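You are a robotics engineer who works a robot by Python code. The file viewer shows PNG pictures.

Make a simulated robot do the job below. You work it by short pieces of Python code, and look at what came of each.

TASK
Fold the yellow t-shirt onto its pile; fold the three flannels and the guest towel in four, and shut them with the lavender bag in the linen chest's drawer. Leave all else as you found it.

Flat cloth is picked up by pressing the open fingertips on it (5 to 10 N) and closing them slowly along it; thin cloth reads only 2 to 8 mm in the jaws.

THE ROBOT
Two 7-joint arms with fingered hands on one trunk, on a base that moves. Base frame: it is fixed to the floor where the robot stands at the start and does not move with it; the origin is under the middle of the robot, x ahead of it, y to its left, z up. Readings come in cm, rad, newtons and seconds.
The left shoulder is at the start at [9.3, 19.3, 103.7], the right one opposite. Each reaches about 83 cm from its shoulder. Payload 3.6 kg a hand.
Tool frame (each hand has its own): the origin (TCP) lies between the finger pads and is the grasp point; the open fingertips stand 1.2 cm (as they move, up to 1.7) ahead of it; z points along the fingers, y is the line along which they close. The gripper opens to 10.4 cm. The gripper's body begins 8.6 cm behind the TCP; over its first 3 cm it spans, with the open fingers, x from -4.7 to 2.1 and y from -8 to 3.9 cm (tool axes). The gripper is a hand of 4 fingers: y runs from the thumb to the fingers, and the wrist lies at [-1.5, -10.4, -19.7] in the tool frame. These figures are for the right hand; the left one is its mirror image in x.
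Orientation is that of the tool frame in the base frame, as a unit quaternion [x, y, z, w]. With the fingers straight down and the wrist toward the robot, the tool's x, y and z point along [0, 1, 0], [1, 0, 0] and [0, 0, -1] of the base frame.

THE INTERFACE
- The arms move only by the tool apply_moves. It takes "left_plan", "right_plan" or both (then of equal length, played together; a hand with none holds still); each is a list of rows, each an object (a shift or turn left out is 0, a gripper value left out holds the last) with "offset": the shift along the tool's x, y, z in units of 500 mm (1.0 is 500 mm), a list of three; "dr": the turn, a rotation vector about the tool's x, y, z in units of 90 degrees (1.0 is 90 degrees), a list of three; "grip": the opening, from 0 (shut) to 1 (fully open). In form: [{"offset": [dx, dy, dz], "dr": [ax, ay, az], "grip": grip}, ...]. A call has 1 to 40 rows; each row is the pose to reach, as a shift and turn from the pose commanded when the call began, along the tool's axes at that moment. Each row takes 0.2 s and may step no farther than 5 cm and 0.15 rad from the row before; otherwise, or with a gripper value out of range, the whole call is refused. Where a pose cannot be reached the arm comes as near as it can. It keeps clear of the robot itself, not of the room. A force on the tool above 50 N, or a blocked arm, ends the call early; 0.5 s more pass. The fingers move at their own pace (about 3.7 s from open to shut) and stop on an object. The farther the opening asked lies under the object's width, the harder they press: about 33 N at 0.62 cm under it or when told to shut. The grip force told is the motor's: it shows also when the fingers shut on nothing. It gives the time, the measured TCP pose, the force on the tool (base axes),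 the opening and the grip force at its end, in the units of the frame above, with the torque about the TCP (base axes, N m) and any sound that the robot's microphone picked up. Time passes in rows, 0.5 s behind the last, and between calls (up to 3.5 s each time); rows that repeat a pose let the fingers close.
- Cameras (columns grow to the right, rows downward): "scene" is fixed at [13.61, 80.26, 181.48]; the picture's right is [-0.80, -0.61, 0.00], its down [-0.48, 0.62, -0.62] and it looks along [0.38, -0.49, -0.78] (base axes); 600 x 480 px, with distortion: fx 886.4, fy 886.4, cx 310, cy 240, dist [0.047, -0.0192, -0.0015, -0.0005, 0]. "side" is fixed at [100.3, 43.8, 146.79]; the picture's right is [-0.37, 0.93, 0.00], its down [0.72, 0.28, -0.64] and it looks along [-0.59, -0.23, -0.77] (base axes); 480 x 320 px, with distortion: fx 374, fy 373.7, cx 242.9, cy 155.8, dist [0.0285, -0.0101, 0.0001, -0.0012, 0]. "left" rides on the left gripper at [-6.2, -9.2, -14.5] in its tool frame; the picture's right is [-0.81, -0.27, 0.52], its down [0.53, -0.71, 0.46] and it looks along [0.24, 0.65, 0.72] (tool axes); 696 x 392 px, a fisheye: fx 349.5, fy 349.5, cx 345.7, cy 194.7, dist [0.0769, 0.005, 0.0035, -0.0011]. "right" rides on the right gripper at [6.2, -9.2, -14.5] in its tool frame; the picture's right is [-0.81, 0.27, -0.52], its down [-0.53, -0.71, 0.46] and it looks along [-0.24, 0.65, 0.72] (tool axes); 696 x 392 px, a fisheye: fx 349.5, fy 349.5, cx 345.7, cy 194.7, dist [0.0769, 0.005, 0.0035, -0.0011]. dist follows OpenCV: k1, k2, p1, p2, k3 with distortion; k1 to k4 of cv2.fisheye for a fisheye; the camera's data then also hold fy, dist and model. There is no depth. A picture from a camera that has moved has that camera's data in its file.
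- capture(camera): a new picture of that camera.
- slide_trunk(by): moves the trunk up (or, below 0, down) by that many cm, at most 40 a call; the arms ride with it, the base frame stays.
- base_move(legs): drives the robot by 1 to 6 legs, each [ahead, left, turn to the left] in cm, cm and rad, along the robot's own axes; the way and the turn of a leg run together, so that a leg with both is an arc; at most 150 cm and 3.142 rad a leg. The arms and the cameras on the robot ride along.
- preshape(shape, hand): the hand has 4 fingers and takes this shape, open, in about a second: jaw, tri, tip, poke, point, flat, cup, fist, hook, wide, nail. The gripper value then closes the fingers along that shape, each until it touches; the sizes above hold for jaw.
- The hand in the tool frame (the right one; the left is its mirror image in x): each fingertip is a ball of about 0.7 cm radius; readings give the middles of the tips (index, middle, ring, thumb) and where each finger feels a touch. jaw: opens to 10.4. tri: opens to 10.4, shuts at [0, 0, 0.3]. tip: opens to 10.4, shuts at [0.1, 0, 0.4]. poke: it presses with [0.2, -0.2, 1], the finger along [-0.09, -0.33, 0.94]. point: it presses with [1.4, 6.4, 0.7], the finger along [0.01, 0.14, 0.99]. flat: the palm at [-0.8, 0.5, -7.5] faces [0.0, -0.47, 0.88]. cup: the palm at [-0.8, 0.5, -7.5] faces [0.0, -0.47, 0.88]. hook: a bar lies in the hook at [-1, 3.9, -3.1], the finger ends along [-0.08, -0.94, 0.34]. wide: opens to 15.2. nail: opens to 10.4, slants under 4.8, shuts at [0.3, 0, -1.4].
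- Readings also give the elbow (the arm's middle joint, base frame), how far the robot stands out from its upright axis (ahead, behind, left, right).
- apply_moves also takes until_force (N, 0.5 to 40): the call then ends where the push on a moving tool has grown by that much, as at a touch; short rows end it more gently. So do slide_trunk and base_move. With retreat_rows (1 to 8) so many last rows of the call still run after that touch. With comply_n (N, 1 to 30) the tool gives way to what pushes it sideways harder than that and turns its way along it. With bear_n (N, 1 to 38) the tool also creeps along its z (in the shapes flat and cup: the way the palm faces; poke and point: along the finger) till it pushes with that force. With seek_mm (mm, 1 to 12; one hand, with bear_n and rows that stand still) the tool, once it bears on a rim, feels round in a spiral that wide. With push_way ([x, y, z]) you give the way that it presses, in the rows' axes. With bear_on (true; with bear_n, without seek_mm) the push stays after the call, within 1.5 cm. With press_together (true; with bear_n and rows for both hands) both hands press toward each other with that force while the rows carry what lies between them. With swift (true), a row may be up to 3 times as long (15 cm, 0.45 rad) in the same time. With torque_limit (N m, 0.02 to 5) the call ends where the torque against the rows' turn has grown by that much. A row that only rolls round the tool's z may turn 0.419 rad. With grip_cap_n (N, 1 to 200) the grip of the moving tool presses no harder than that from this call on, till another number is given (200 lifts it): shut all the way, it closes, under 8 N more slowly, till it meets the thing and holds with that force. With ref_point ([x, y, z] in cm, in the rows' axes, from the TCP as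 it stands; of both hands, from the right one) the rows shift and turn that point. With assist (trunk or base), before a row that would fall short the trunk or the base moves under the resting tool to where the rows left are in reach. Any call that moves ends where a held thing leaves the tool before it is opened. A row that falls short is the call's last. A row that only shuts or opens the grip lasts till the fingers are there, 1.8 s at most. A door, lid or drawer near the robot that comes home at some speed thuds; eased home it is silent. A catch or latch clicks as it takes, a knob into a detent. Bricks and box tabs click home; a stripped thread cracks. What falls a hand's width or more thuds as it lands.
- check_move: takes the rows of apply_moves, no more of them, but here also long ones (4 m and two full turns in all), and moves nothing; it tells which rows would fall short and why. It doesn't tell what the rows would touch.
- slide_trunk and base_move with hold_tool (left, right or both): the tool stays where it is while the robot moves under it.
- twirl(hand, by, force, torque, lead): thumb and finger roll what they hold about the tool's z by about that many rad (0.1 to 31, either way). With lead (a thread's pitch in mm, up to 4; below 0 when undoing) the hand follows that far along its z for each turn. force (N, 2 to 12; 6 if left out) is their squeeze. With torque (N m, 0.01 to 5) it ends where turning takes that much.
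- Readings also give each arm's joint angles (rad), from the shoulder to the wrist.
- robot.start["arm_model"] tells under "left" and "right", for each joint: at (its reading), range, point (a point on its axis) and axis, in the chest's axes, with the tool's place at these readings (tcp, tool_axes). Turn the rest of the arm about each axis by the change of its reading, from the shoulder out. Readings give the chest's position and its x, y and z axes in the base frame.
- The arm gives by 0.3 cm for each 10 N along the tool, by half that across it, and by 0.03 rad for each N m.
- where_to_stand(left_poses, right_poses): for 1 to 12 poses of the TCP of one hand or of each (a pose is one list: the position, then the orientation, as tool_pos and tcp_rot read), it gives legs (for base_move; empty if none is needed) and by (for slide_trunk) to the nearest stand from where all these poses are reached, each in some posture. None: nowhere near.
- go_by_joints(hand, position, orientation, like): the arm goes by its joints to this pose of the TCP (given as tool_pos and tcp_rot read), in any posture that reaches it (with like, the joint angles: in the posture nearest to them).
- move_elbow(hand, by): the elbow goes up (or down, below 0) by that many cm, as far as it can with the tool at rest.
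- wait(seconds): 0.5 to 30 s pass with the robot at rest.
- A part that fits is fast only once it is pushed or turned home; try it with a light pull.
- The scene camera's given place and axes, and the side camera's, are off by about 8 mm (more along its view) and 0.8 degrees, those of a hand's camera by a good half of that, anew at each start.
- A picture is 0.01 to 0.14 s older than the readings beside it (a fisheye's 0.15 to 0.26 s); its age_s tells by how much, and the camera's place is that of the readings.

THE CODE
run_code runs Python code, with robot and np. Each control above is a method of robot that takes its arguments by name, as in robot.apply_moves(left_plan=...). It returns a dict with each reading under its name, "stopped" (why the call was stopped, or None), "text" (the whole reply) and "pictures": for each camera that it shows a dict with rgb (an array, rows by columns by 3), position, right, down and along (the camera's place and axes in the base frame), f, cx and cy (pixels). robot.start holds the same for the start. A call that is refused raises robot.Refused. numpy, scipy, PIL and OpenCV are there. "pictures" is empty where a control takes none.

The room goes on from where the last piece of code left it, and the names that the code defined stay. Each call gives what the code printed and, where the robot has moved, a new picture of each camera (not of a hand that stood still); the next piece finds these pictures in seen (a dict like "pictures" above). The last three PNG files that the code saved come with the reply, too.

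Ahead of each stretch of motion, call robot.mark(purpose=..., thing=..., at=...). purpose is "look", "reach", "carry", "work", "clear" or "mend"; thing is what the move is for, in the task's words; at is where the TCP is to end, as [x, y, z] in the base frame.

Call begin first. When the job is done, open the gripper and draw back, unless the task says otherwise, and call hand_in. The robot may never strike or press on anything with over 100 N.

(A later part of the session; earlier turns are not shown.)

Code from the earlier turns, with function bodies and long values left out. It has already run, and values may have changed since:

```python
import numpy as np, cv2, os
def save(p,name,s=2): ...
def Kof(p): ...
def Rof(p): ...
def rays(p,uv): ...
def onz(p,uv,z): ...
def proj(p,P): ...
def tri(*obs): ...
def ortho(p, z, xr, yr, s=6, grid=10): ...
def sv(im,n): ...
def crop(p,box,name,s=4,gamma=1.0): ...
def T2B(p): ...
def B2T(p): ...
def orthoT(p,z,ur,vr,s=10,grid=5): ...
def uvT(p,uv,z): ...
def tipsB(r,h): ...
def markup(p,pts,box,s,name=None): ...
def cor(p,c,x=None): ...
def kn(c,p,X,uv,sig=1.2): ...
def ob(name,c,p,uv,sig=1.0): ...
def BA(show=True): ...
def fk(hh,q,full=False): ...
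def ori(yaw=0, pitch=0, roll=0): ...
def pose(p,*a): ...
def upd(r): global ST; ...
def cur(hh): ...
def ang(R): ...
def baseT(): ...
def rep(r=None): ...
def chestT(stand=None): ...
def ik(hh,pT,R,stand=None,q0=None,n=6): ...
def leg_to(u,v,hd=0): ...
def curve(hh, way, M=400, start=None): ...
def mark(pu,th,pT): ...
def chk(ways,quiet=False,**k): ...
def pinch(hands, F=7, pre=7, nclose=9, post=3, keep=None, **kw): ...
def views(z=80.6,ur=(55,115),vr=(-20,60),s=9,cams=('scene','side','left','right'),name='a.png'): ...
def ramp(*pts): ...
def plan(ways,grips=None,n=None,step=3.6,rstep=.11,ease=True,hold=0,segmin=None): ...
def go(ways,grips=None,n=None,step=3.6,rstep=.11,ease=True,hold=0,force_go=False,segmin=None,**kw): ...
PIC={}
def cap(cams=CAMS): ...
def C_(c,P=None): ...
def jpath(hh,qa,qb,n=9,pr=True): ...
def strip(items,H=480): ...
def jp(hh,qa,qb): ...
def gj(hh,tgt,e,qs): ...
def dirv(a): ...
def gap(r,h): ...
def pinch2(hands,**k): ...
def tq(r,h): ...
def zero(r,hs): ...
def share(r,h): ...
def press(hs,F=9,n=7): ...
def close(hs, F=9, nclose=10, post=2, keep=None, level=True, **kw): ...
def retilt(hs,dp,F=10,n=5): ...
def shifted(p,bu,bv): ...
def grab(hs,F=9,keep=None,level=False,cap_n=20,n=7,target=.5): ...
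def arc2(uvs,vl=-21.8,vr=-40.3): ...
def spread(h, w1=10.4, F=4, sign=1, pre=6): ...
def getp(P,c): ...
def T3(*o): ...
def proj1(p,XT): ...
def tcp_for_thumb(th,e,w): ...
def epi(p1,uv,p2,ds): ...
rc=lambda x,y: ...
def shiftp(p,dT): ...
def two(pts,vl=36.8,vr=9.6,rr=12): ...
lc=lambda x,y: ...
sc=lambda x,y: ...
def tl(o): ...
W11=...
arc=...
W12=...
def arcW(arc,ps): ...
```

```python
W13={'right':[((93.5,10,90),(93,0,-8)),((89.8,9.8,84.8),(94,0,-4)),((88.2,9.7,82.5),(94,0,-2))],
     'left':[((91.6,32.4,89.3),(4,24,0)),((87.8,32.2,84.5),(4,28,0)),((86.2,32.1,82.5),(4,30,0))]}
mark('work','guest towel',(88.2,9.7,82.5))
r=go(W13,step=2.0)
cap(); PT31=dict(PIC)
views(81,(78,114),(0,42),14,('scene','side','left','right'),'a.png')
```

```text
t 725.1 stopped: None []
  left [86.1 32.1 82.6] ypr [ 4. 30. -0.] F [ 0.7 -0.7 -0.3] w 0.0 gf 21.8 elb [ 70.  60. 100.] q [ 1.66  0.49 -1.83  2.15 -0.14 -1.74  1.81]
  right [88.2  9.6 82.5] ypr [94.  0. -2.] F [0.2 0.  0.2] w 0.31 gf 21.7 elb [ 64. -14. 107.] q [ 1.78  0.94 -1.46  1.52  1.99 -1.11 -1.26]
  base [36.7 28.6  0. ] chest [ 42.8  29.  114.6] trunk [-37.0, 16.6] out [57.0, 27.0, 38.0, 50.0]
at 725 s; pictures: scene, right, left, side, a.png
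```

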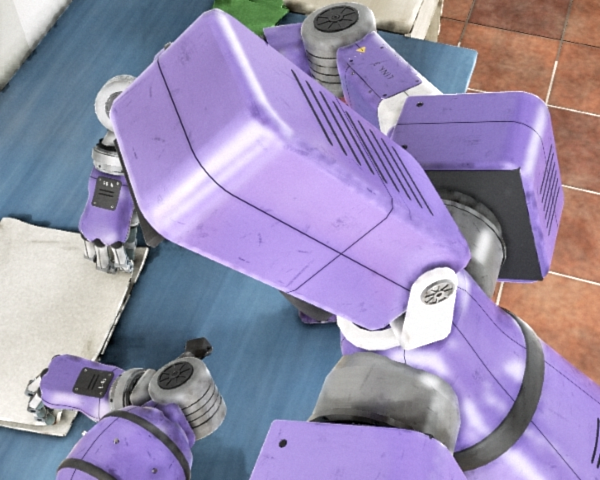

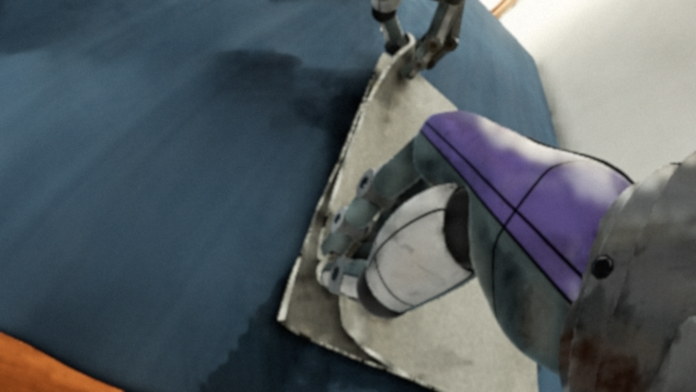

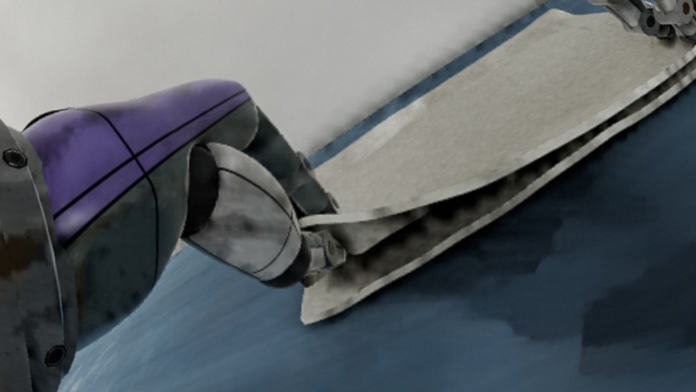

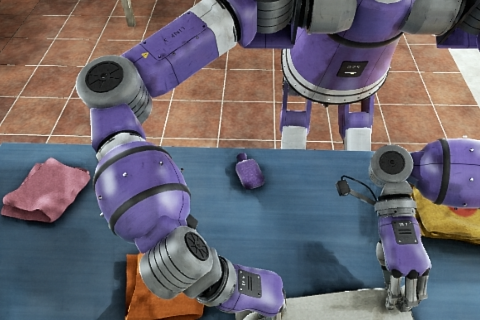

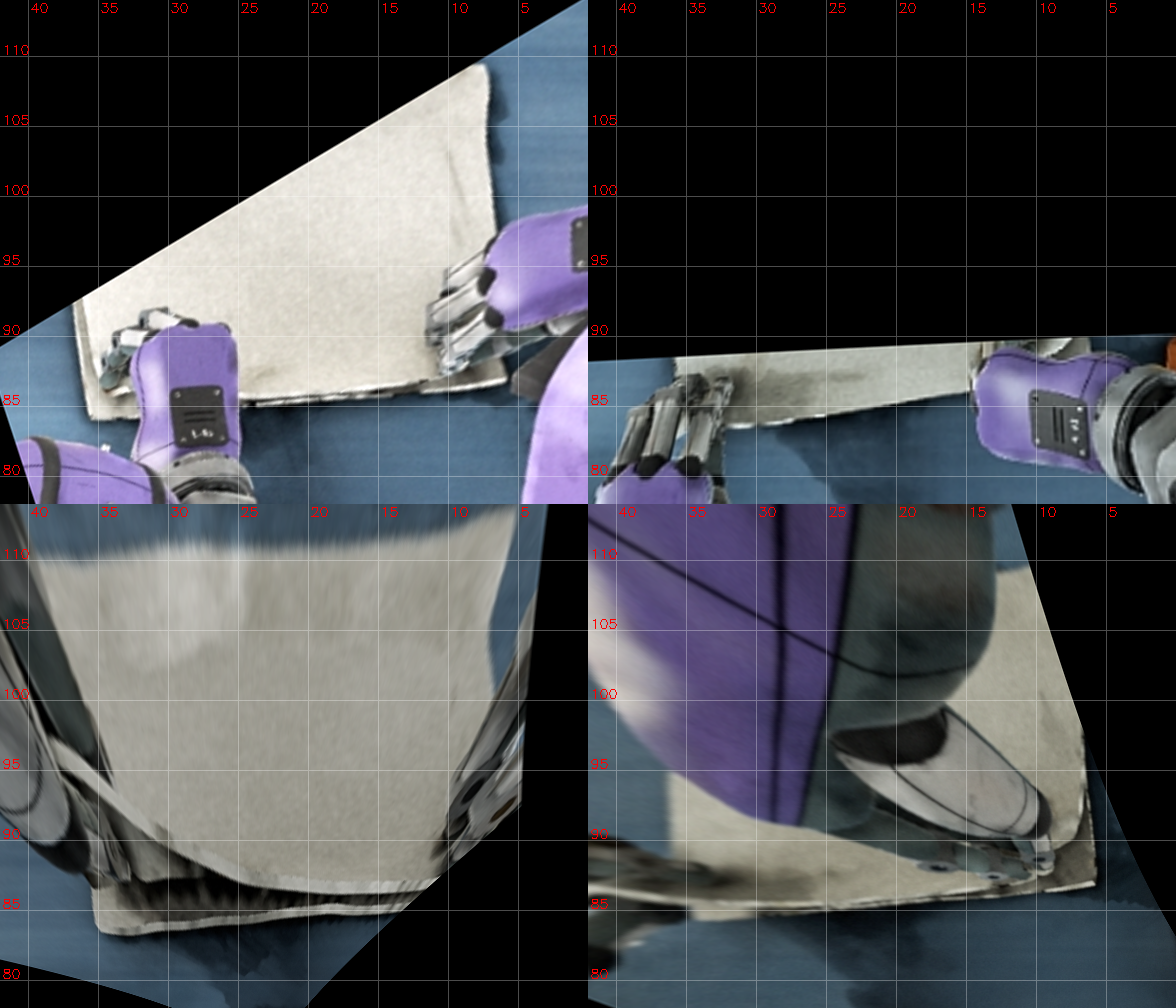

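```python
Wd={'right':[((88.2,9.7,82.0),(94,0,-2)),((80.6,9.7,82.0),(91,0,-2))],'left':[((86.2,32.1,81.5),(4,30,0)),((80.2,32.2,81.5),(1,26,0))]}
print(chk(Wd,segmin=[4,7]))
mark('carry','guest towel',(80.6,9.7,82))
r=go(Wd,segmin=[4,7],ease=False,bear_n=4)
cap(); PT32=dict(PIC)
views(81,(72,108),(0,42),14,('scene','side','left','right'),'a.png')
```

```text
13 rows: ['every row is in reach']
True
t 727.9 stopped: None []
  left [81.2 32.2 81.3] ypr [ 1. 28. -0.] F [ 5.9  0.1 18.4] w 0.0 gf 21.7 elb [69. 61. 99.] q [ 1.57  0.52 -1.87  2.26 -0.23 -1.8   1.8 ]
  right [80.6  9.8 81.8] ypr [91. -0. -2.] F [ 1.7 -0.7  4.2] w 0.31 gf 21.9 elb [ 59. -17. 108.] q [ 1.7   1.15 -1.46  1.87  1.88 -0.96 -1.08]
  base [36.7 28.6  0. ] chest [ 42.7  29.  114.7] trunk [-37.0, 16.6] out [50.0, 27.0, 39.0, 53.0]
at 728 s; pictures: scene, right, left, side, a.png
```

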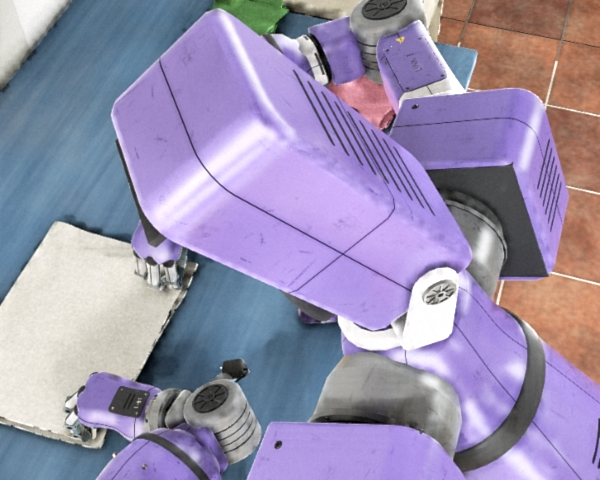

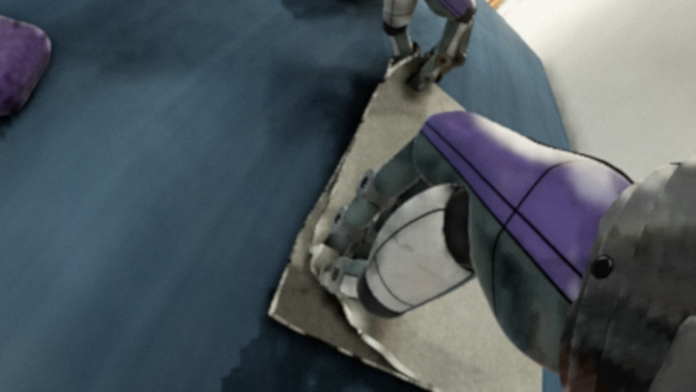

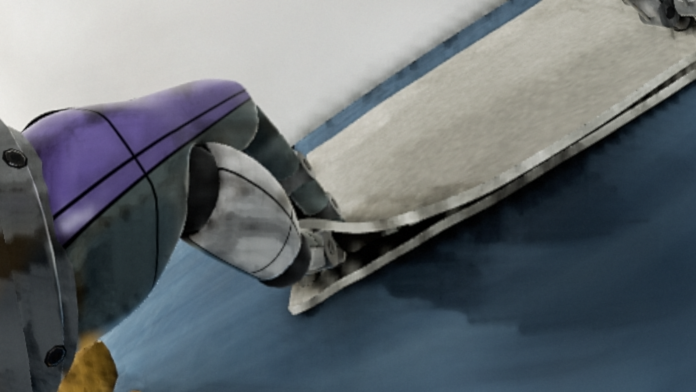

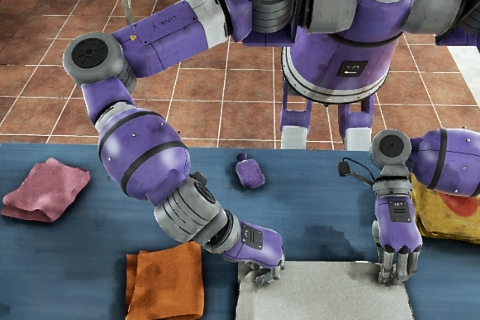

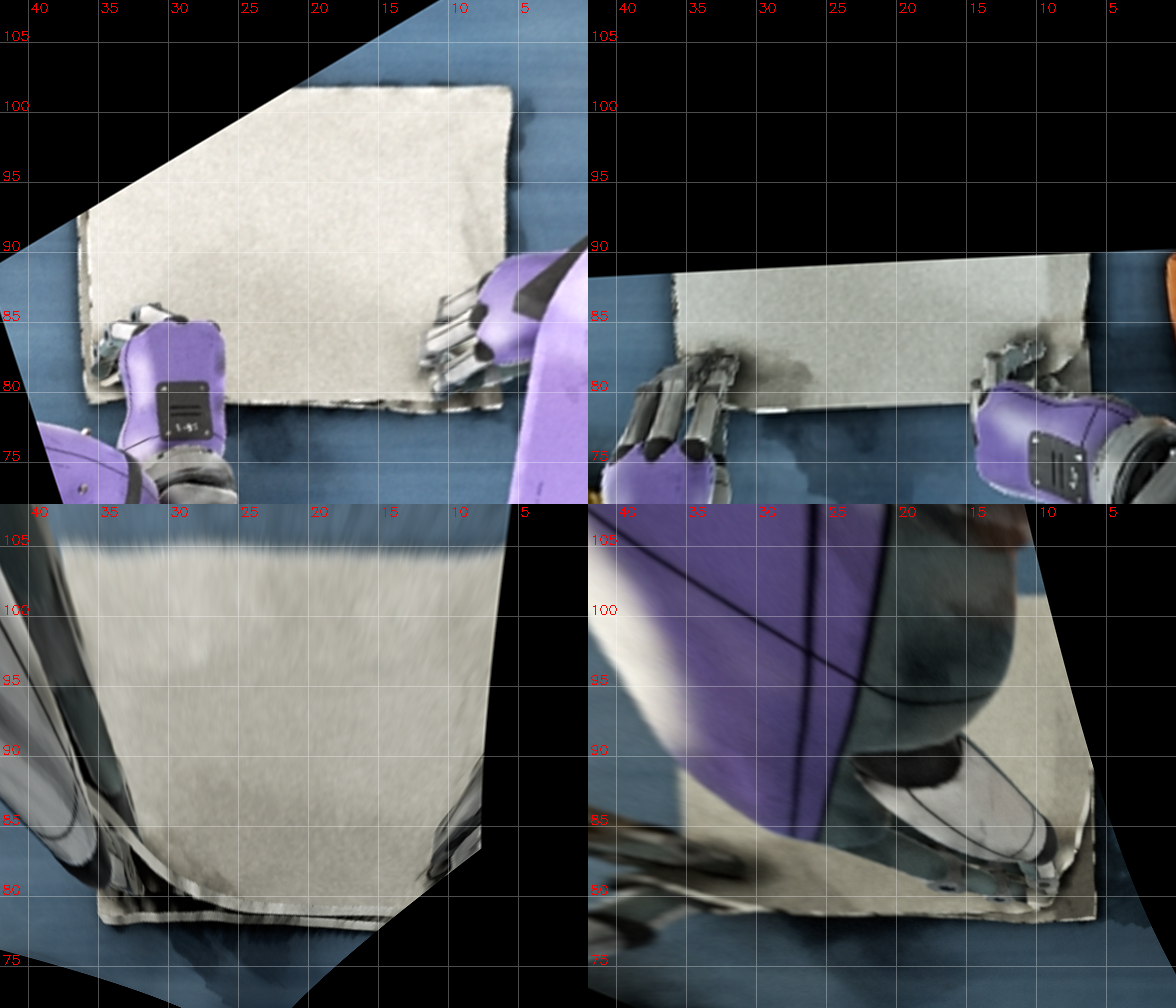

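```python
W14={'left':[((80.2,32.2,82.7),(1,28,0)),((77.8,32.4,83.4),(0,24,0)),((77.8,32.8,87),(-15,16,0))],
     'right':[((80.6,8.6,82.7),(91,0,-2)),((80.6,8.6,84.2),(91,0,-2)),((83,12,88.5),(91,0,-3))]}
print(chk(W14,segmin=[5,3,2]))
mark('clear','guest towel',(83,12,88.5))
r=go(W14,grips={'left':ramp((0,.3),(1,2.6),(3,4)),'right':ramp((0,.5),(1,2.8),(3,3.6))},segmin=[5,3,2])
cap(); PT33=dict(PIC)
views(81,(72,108),(0,42),14,('scene','side','left','right'),'a.png')
```

```text
13 rows: ['left hand would fall short: row 13 (row 13: joint 4 at its end (1 is at the shoulder); short by 0.8 cm and 0.052 rad; the last pose is in reach with the trunk moved by 5.0 cm; with assist the robot looks for a place from which the rows are in reach)']
False
13 rows: ['left hand would fall short: row 13 (row 13: joint 4 at its end (1 is at the shoulder); short by 0.8 cm and 0.052 rad; the last pose is in reach with the trunk moved by 5.0 cm; with assist the robot looks for a place from which the rows are in reach)']
Traceback (most recent call last):
  File "code246", line 5, in <module>
    r=go(W14,grips={'left':ramp((0,.3),(1,2.6),(3,4)),'right':ramp((0,.5),(1,2.8),(3,3.6))},segmin=[5,3,2])
  File "code23", line 35, in go
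    if not force_go and not chk(ways,True,n=n,step=step,rstep=rstep,ease=ease,segmin=segmin): raise RuntimeError('would fall short')
                                                                                              ^^^^^^^^^^^^^^^^^^^^^^^^^^^^^^^^^^^^^^
RuntimeError: would fall short
at 728 s; pictures: scene, side
```

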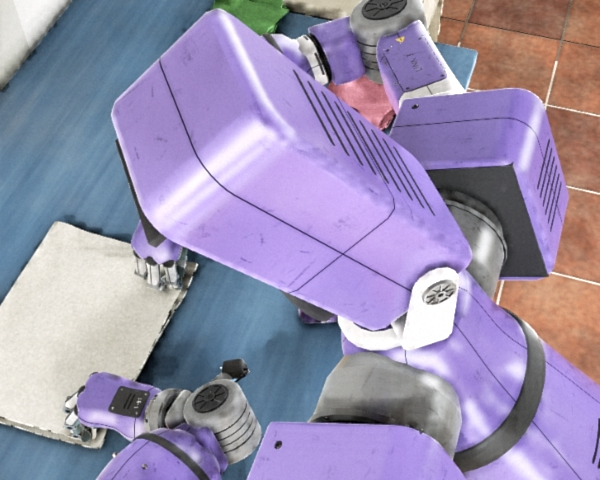

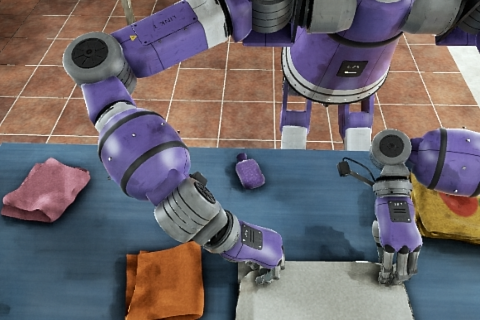

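```python
W14={'left':[((80.2,32.2,82.7),(1,26,0)),((78,32.4,83.3),(-3,17,0)),((78.3,32.8,86.5),(-20,4,0))],
     'right':[((80.6,8.6,82.7),(91,0,-2)),((80.6,8.6,84.2),(91,0,-2)),((83,12,88.5),(91,0,-3))]}
r=go(W14,grips={'left':ramp((0,.3),(1,2.6),(3,4)),'right':ramp((0,.5),(1,2.8),(3,3.6))},segmin=[5,3,2])
cap(); PT33=dict(PIC)
views(81,(72,108),(0,42),14,('scene','side','left','right'),'a.png')
```

```text
t 731.0 stopped: None []
  left [77.8 32.8 86.1] ypr [-20.   2.  -0.] F [ 0.4 -0.  -0.1] w 3.93 gf 0.0 elb [ 68.  67. 106.] q [ 1.81  0.74 -1.62  2.42  0.57 -1.42  1.39]
  right [83.1 12.  88.5] ypr [91. -0. -3.] F [ 0.3 -0.4 -0.2] w 3.43 gf 0.1 elb [ 61. -16. 109.] q [ 1.82  1.08 -1.38  1.86  1.91 -1.1  -0.95]
  base [36.7 28.6  0. ] chest [ 42.8  29.  114.7] trunk [-37.0, 16.6] out [52.0, 27.0, 44.0, 52.0]
at 731 s; pictures: scene, right, left, side, a.png
```

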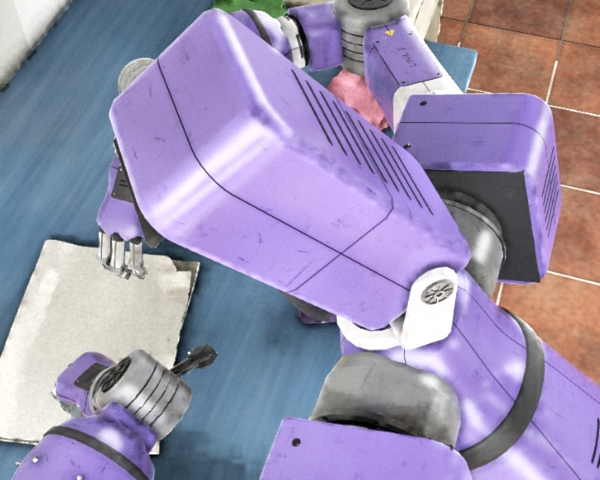

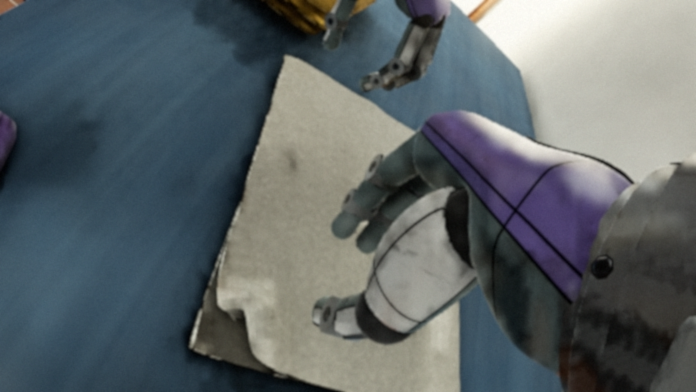

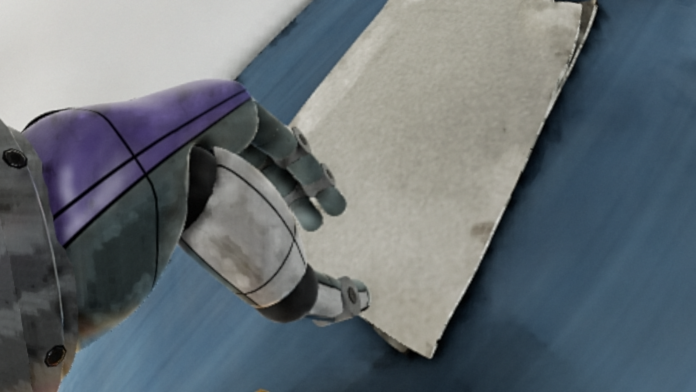

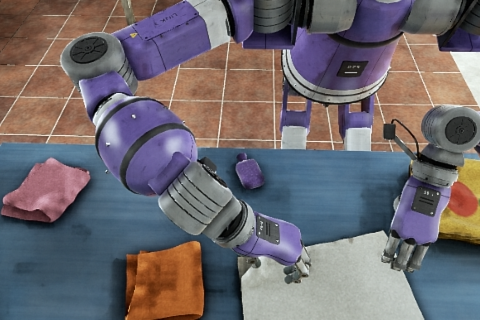

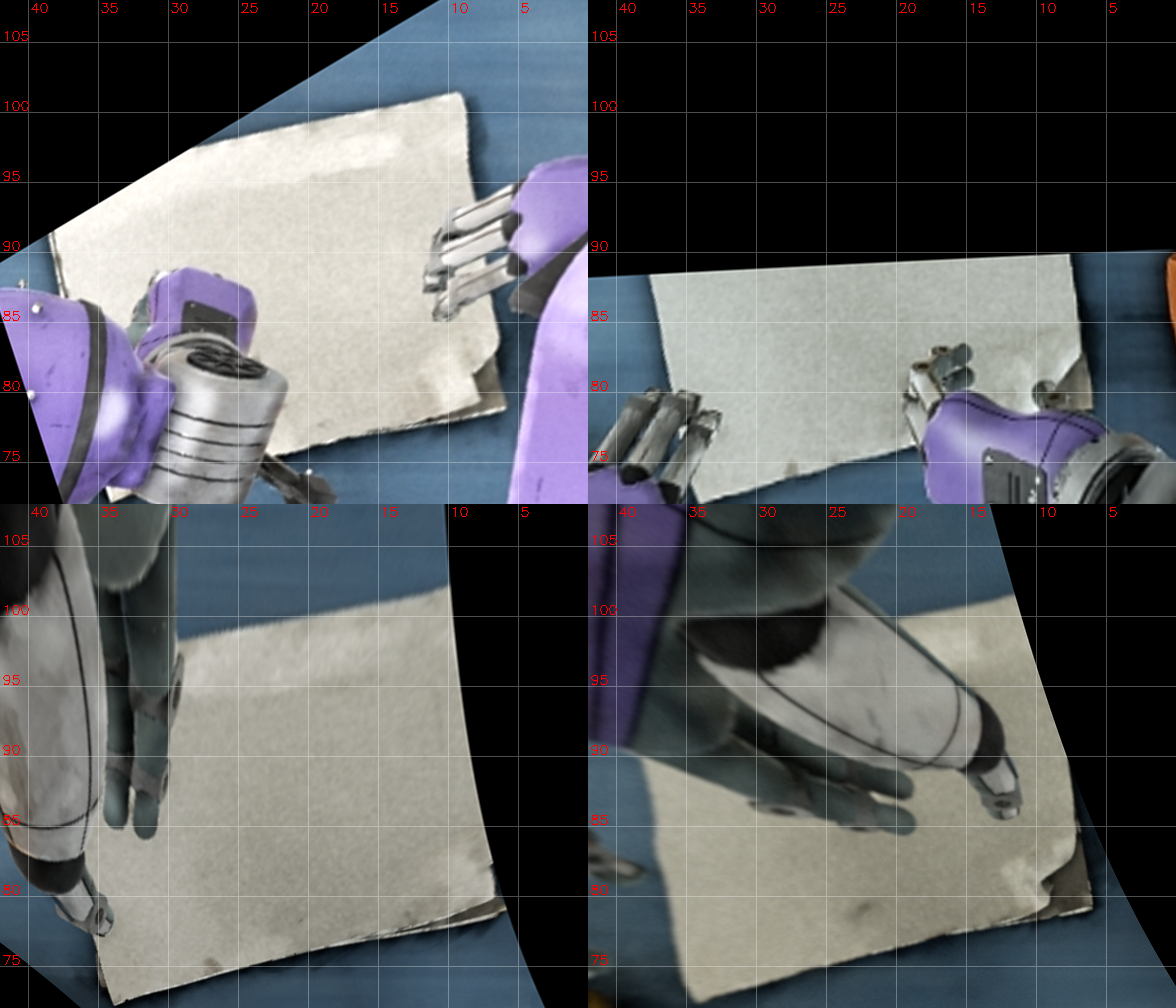

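```python
a=strip([(PIC['right'],(170,250,310,392)),(PIC['left'],(530,0,620,70)),(PIC['scene'],(150,235,215,305))],420);sv(a,'a.png')
for c in('left','right','scene','side'): print(c,B2T(PIC[c]['position']).round(1))
```

```text
left [ 66.5  30.3 100.3]
right [ 76.4   2.7 102.7]
scene [ 39.   71.5 181.5]
side [109.1   8.8 146.8]
at 731 s; pictures: a.png
```

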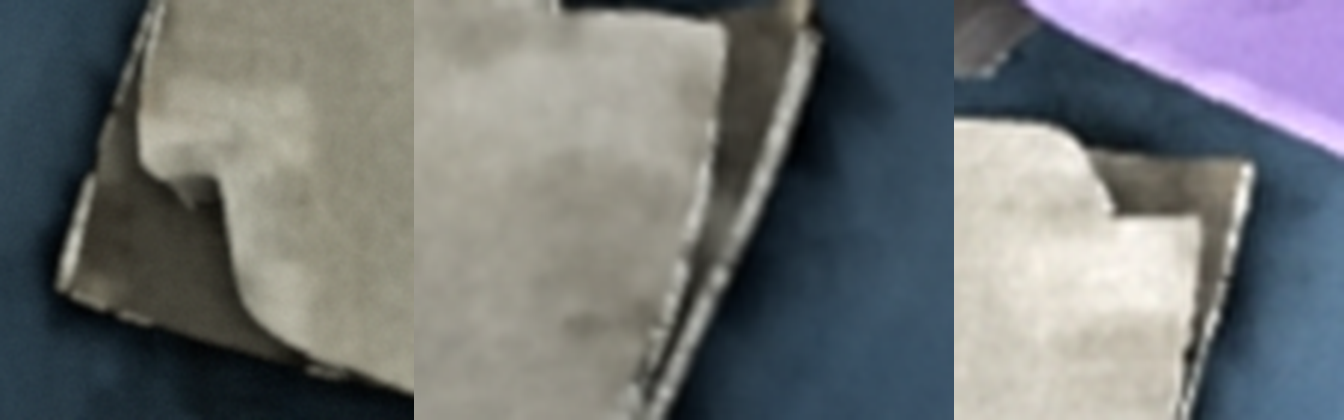

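```python
av=np.array([np.cos(np.radians(13)),np.sin(np.radians(13)),0]);bv=np.array([-av[1],av[0],0]);zv=np.array([0,0,1.])
PL=np.array([72.4,34.2,0])
pl_=PL+1.9*av-3.65*bv; pr_=PL+19.2*av-3.65*bv
print(pl_,pr_)
W15={'left':[(pl_+[.8,.5,87],(-60,0,0)),(pl_+[0,0,82.6],(-77,0,0))],'right':[(pr_+[-1.5,-4,88],(100,0,-2)),(pr_+[0,0,82.7],(103,0,-2))]}
print(chk(W15))
mark('reach','guest towel',pr_+[0,0,82.7])
r=go(W15,grips={'left':4.9,'right':4.9},step=3)
for h in('left','right'): print(B2T(tipsB(r,h)).round(1).tolist())
cap(); PT34=dict(PIC)
views(81,(68,104),(8,46),15,('scene','side','left','right'),'a.png')
```

```text
[75.07237447 31.07095627  0.        ] [91.92897659 34.96260951  0.        ]
12 rows: ['every row is in reach']
True
t 733.9 stopped: None []
  left [75.1 31.1 82.6] ypr [-77.   0.   0.] F [ 0.4 -0.  -0.1] w 4.86 gf 0.1 elb [ 68.  69. 109.] q [ 1.94  0.81 -1.81  2.2   1.18 -0.71  0.14]
  right [91.9 34.9 82.7] ypr [103.   0.  -2.] F [-0.  -0.3 -0.4] w 4.76 gf 0.0 elb [ 74.   5. 106.] q [ 1.83  0.26 -1.46  1.12  1.87 -1.11 -1.09]
  base [36.7 28.6  0. ] chest [ 42.8  29.  114.6] trunk [-37.0, 16.6] out [64.0, 27.0, 47.0, 31.0]
[[75.3, 27.9, 82.1], [76.8, 28.3, 82.2], [78.6, 28.6, 82.6], [74.3, 34.2, 82.2]]
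[[90.6, 37.8, 82.3], [92.3, 38.2, 82.3], [93.9, 38.6, 82.8], [92.6, 31.8, 82.3]]
at 734 s; pictures: scene, right, left, side, a.png
```

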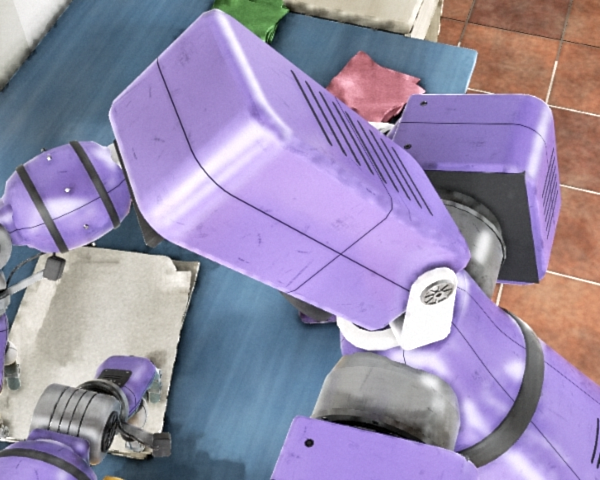

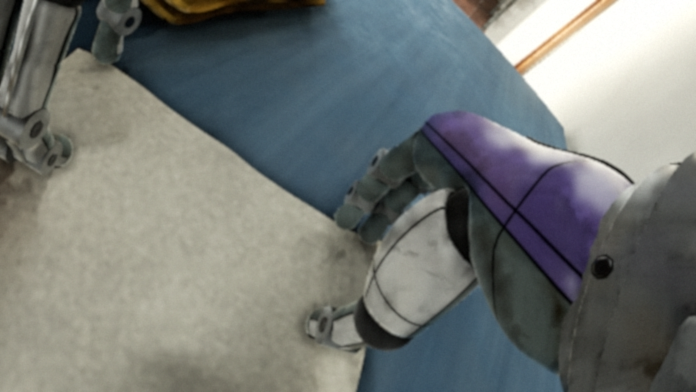

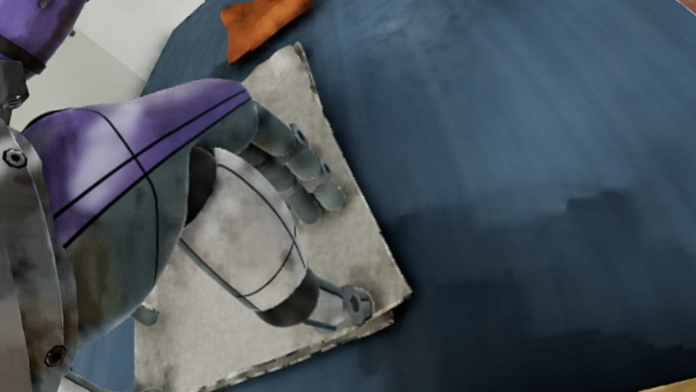

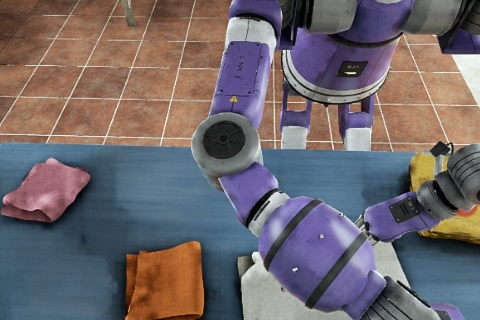

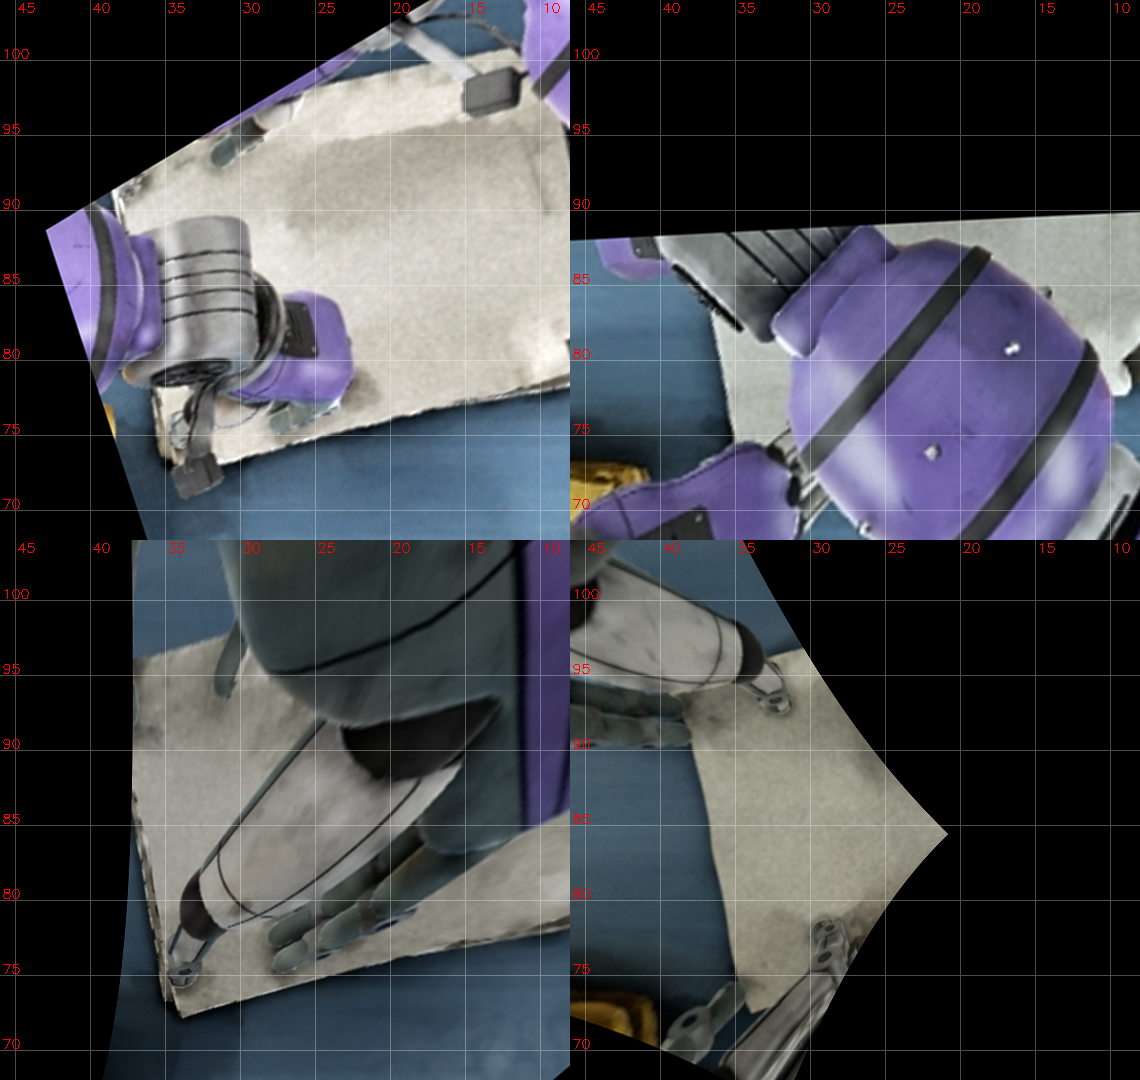

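```python
zero(r,['left','right'])
mark('work','guest towel',pr_+[0,0,81.7])
r=robot.apply_moves(left_plan=[{'offset':[0,.1/50,0]} for _ in range(8)],right_plan=[{'offset':[0,-.45/50,0]} for _ in range(8)],bear_n=10,bear_on=True);rep(r)
print([share(r,h) for h in('left','right')])
for h in('left','right'): print(B2T(tipsB(r,h)).round(1).tolist())
```

```text
t 735.8 stopped: None []
  left [75.1 30.9 81.6] ypr [-77.   0.   0.] F [ 1.1  0.8 10.9] w 4.89 gf 0.0 elb [ 68.  69. 109.] q [ 1.92  0.8  -1.81  2.18  1.15 -0.7   0.14]
  right [92.1 34.5 81.7] ypr [103.   0.  -2.] F [-0.4 -1.5  9.9] w 4.89 gf 0.0 elb [ 74.   5. 105.] q [ 1.8   0.26 -1.46  1.1   1.86 -1.1  -1.12]
  base [36.7 28.6  0. ] chest [ 42.7  29.  114.6] trunk [-37.0, 16.6] out [64.0, 27.0, 46.0, 31.0]
left Fz 11.0 load at y 0.87 thumb share 0.35 tips z [81.26 81.26 81.7  81.29]
right Fz 10.3 load at y -0.04 thumb share 0.5 tips z [81.35 81.38 81.81 81.4 ]
[np.float64(0.35355905111362246), np.float64(0.4997393722717259)]
[[75.3, 27.7, 81.3], [76.9, 28.1, 81.3], [78.6, 28.4, 81.7], [74.4, 34.1, 81.3]]
[[90.8, 37.4, 81.3], [92.5, 37.8, 81.4], [93.9, 38.2, 81.8], [92.8, 31.4, 81.4]]
at 736 s; pictures: scene, right, left, side
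```

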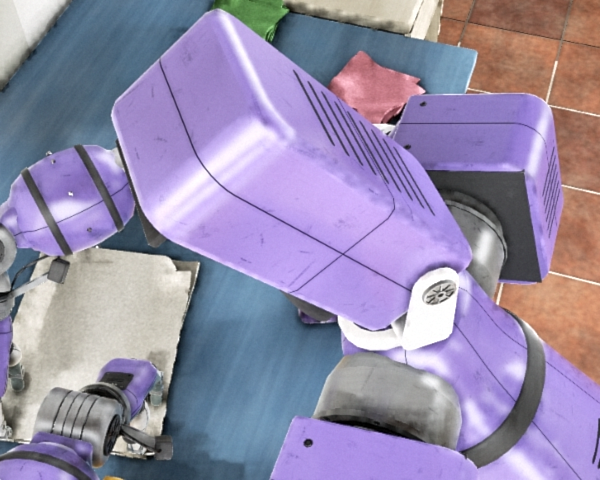

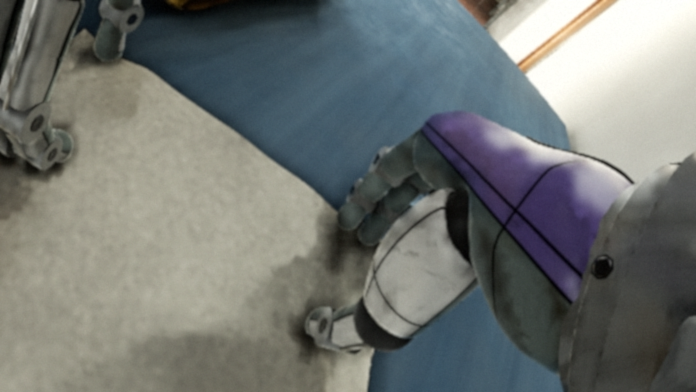

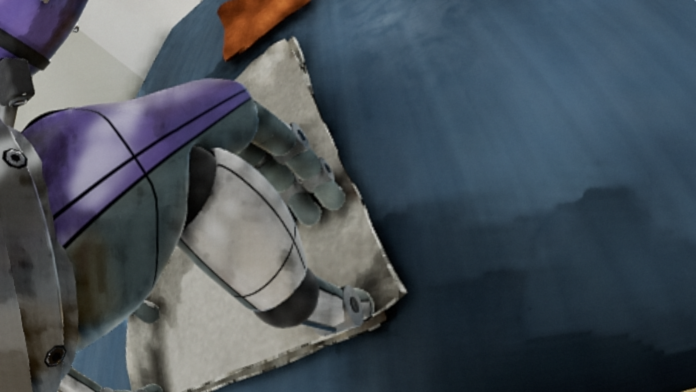

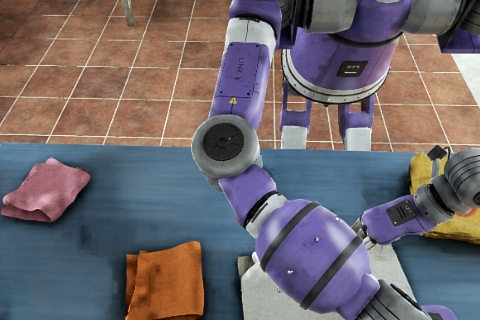

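```python
ok=close(['left','right'],F=10,nclose=13,keep={'left':-.9,'right':.9},level=False,grip_cap_n=25)
cap(); PT35=dict(PIC)
a=strip([(PIC['left'],(250,130,480,392)),(PIC['right'],(220,130,450,392))],620);sv(a,'a.png')
views(81,(68,104),(4,46),13,('scene','left'),'b.png')
```

```text
t 739.3 stopped: None []
  left [74.7 32.6 81.6] ypr [-77.   1.   0.] F [ 0.8 -3.  11.5] w 1.3 gf 25.0 elb [ 66.  70. 109.] q [ 1.92  0.87 -1.82  2.21  1.18 -0.68  0.08]
  right [91.7 36.4 81.6] ypr [103.   0.  -2.] F [ 0.2 -3.4 10.2] w 1.07 gf 25.1 elb [ 74.   6. 105.] q [ 1.8   0.21 -1.46  1.09  1.84 -1.09 -1.09]
  base [36.7 28.6  0. ] chest [ 42.7  28.9 114.6] trunk [-37.0, 16.6] out [63.0, 27.0, 48.0, 30.0]
left gap,thumb z (1.88, -0.04) [[74.6, 31.0, 81.2], [76.0, 31.5, 81.4], [77.7, 32.1, 81.5], [74.7, 33.2, 81.6]]
right gap,thumb z (1.71, 0.14) [[90.9, 37.5, 81.3], [92.6, 37.7, 81.4], [94.1, 38.0, 81.6], [91.7, 35.8, 81.5]]
HOLD OK
at 739 s; pictures: scene, right, left, side, a.png, b.png
```

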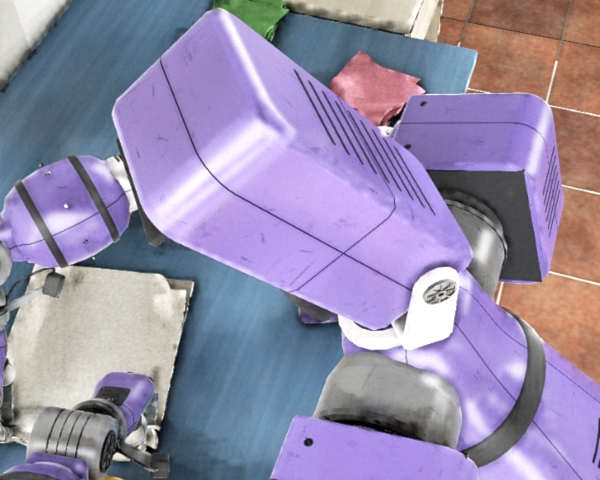

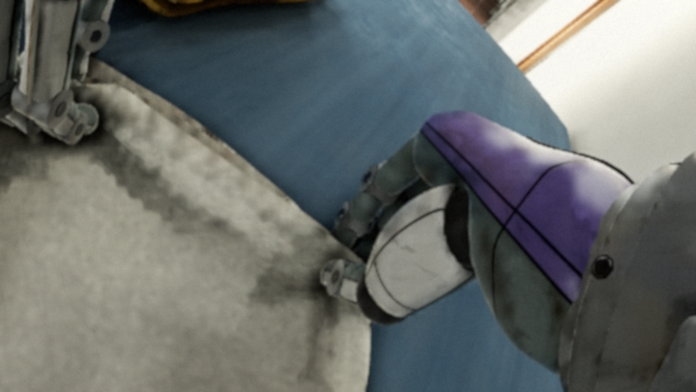

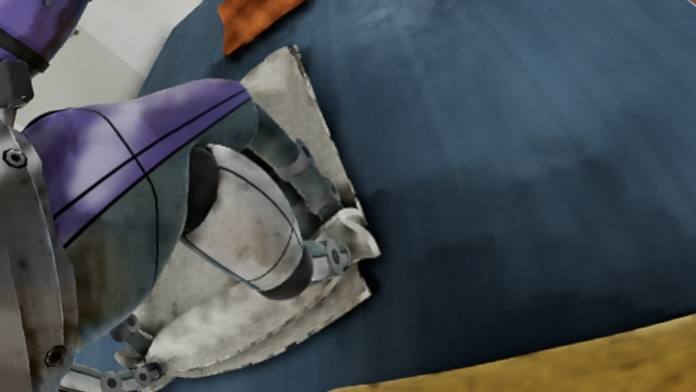

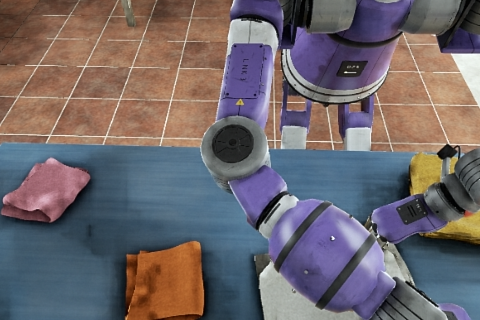

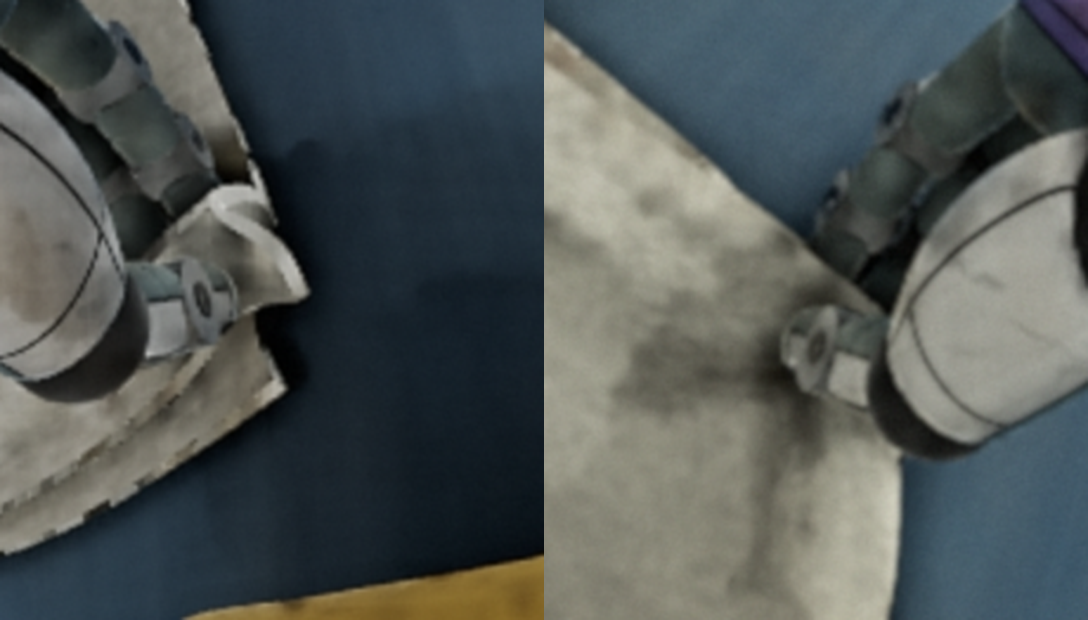

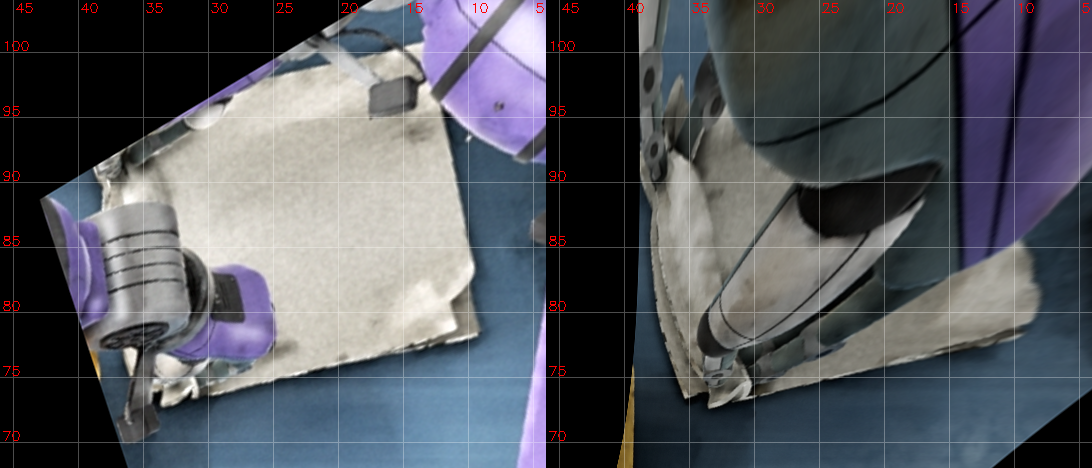

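```python
PR=np.array([78,9.2,0]);aL=(np.array([74.7,32.6,0])-PR)@av;aR=(np.array([91.7,36.4,0])-PR)@av;print(aL,aR)
def foldW(pts): return {'left':[(PR+aL*av+b_*bv+z*zv,(-77,p_,0)) for b_,z,p_ in pts],'right':[(PR+aR*av+b_*bv+z*zv,(103,-p_,-2)) for b_,z,p_ in pts]}
Wf=foldW([(20.5,85.8,0),(15.5,90.3,0)])
mark('work','guest towel',Wf['right'][-1][0])
r=go(Wf,step=1.8)
print(gap(r,'left'),gap(r,'right'))
cap(); PT36=dict(PIC)
a=strip([(PIC['left'],(250,50,520,392)),(PIC['right'],(0,0,400,392))],620);sv(a,'a.png')
views(81,(68,104),(4,46),13,('scene','side'),'b.png')
```

```text
2.0484334578551677 19.467538565710854
t 741.6 stopped: None []
  left [76.5 25.  90.2] ypr [-77.  -1.  -0.] F [ 0.6 -0.3 -0.2] w 1.04 gf 24.8 elb [ 72.  64. 113.] q [ 2.09  0.61 -1.68  2.14  1.35 -0.86  0.24]
  right [93.5 28.7 90.2] ypr [103.  -0.  -2.] F [-0.2 -0.3 -0.3] w 0.83 gf 24.9 elb [ 74.   1. 109.] q [ 1.93  0.39 -1.38  1.18  1.93 -1.27 -1.1 ]
  base [36.7 28.6  0. ] chest [ 42.8  29.  114.7] trunk [-37.0, 16.6] out [65.0, 27.0, 41.0, 36.0]
(1.84, 0.14) (1.71, 0.14)
at 742 s; pictures: scene, right, left, side, a.png, b.png
```

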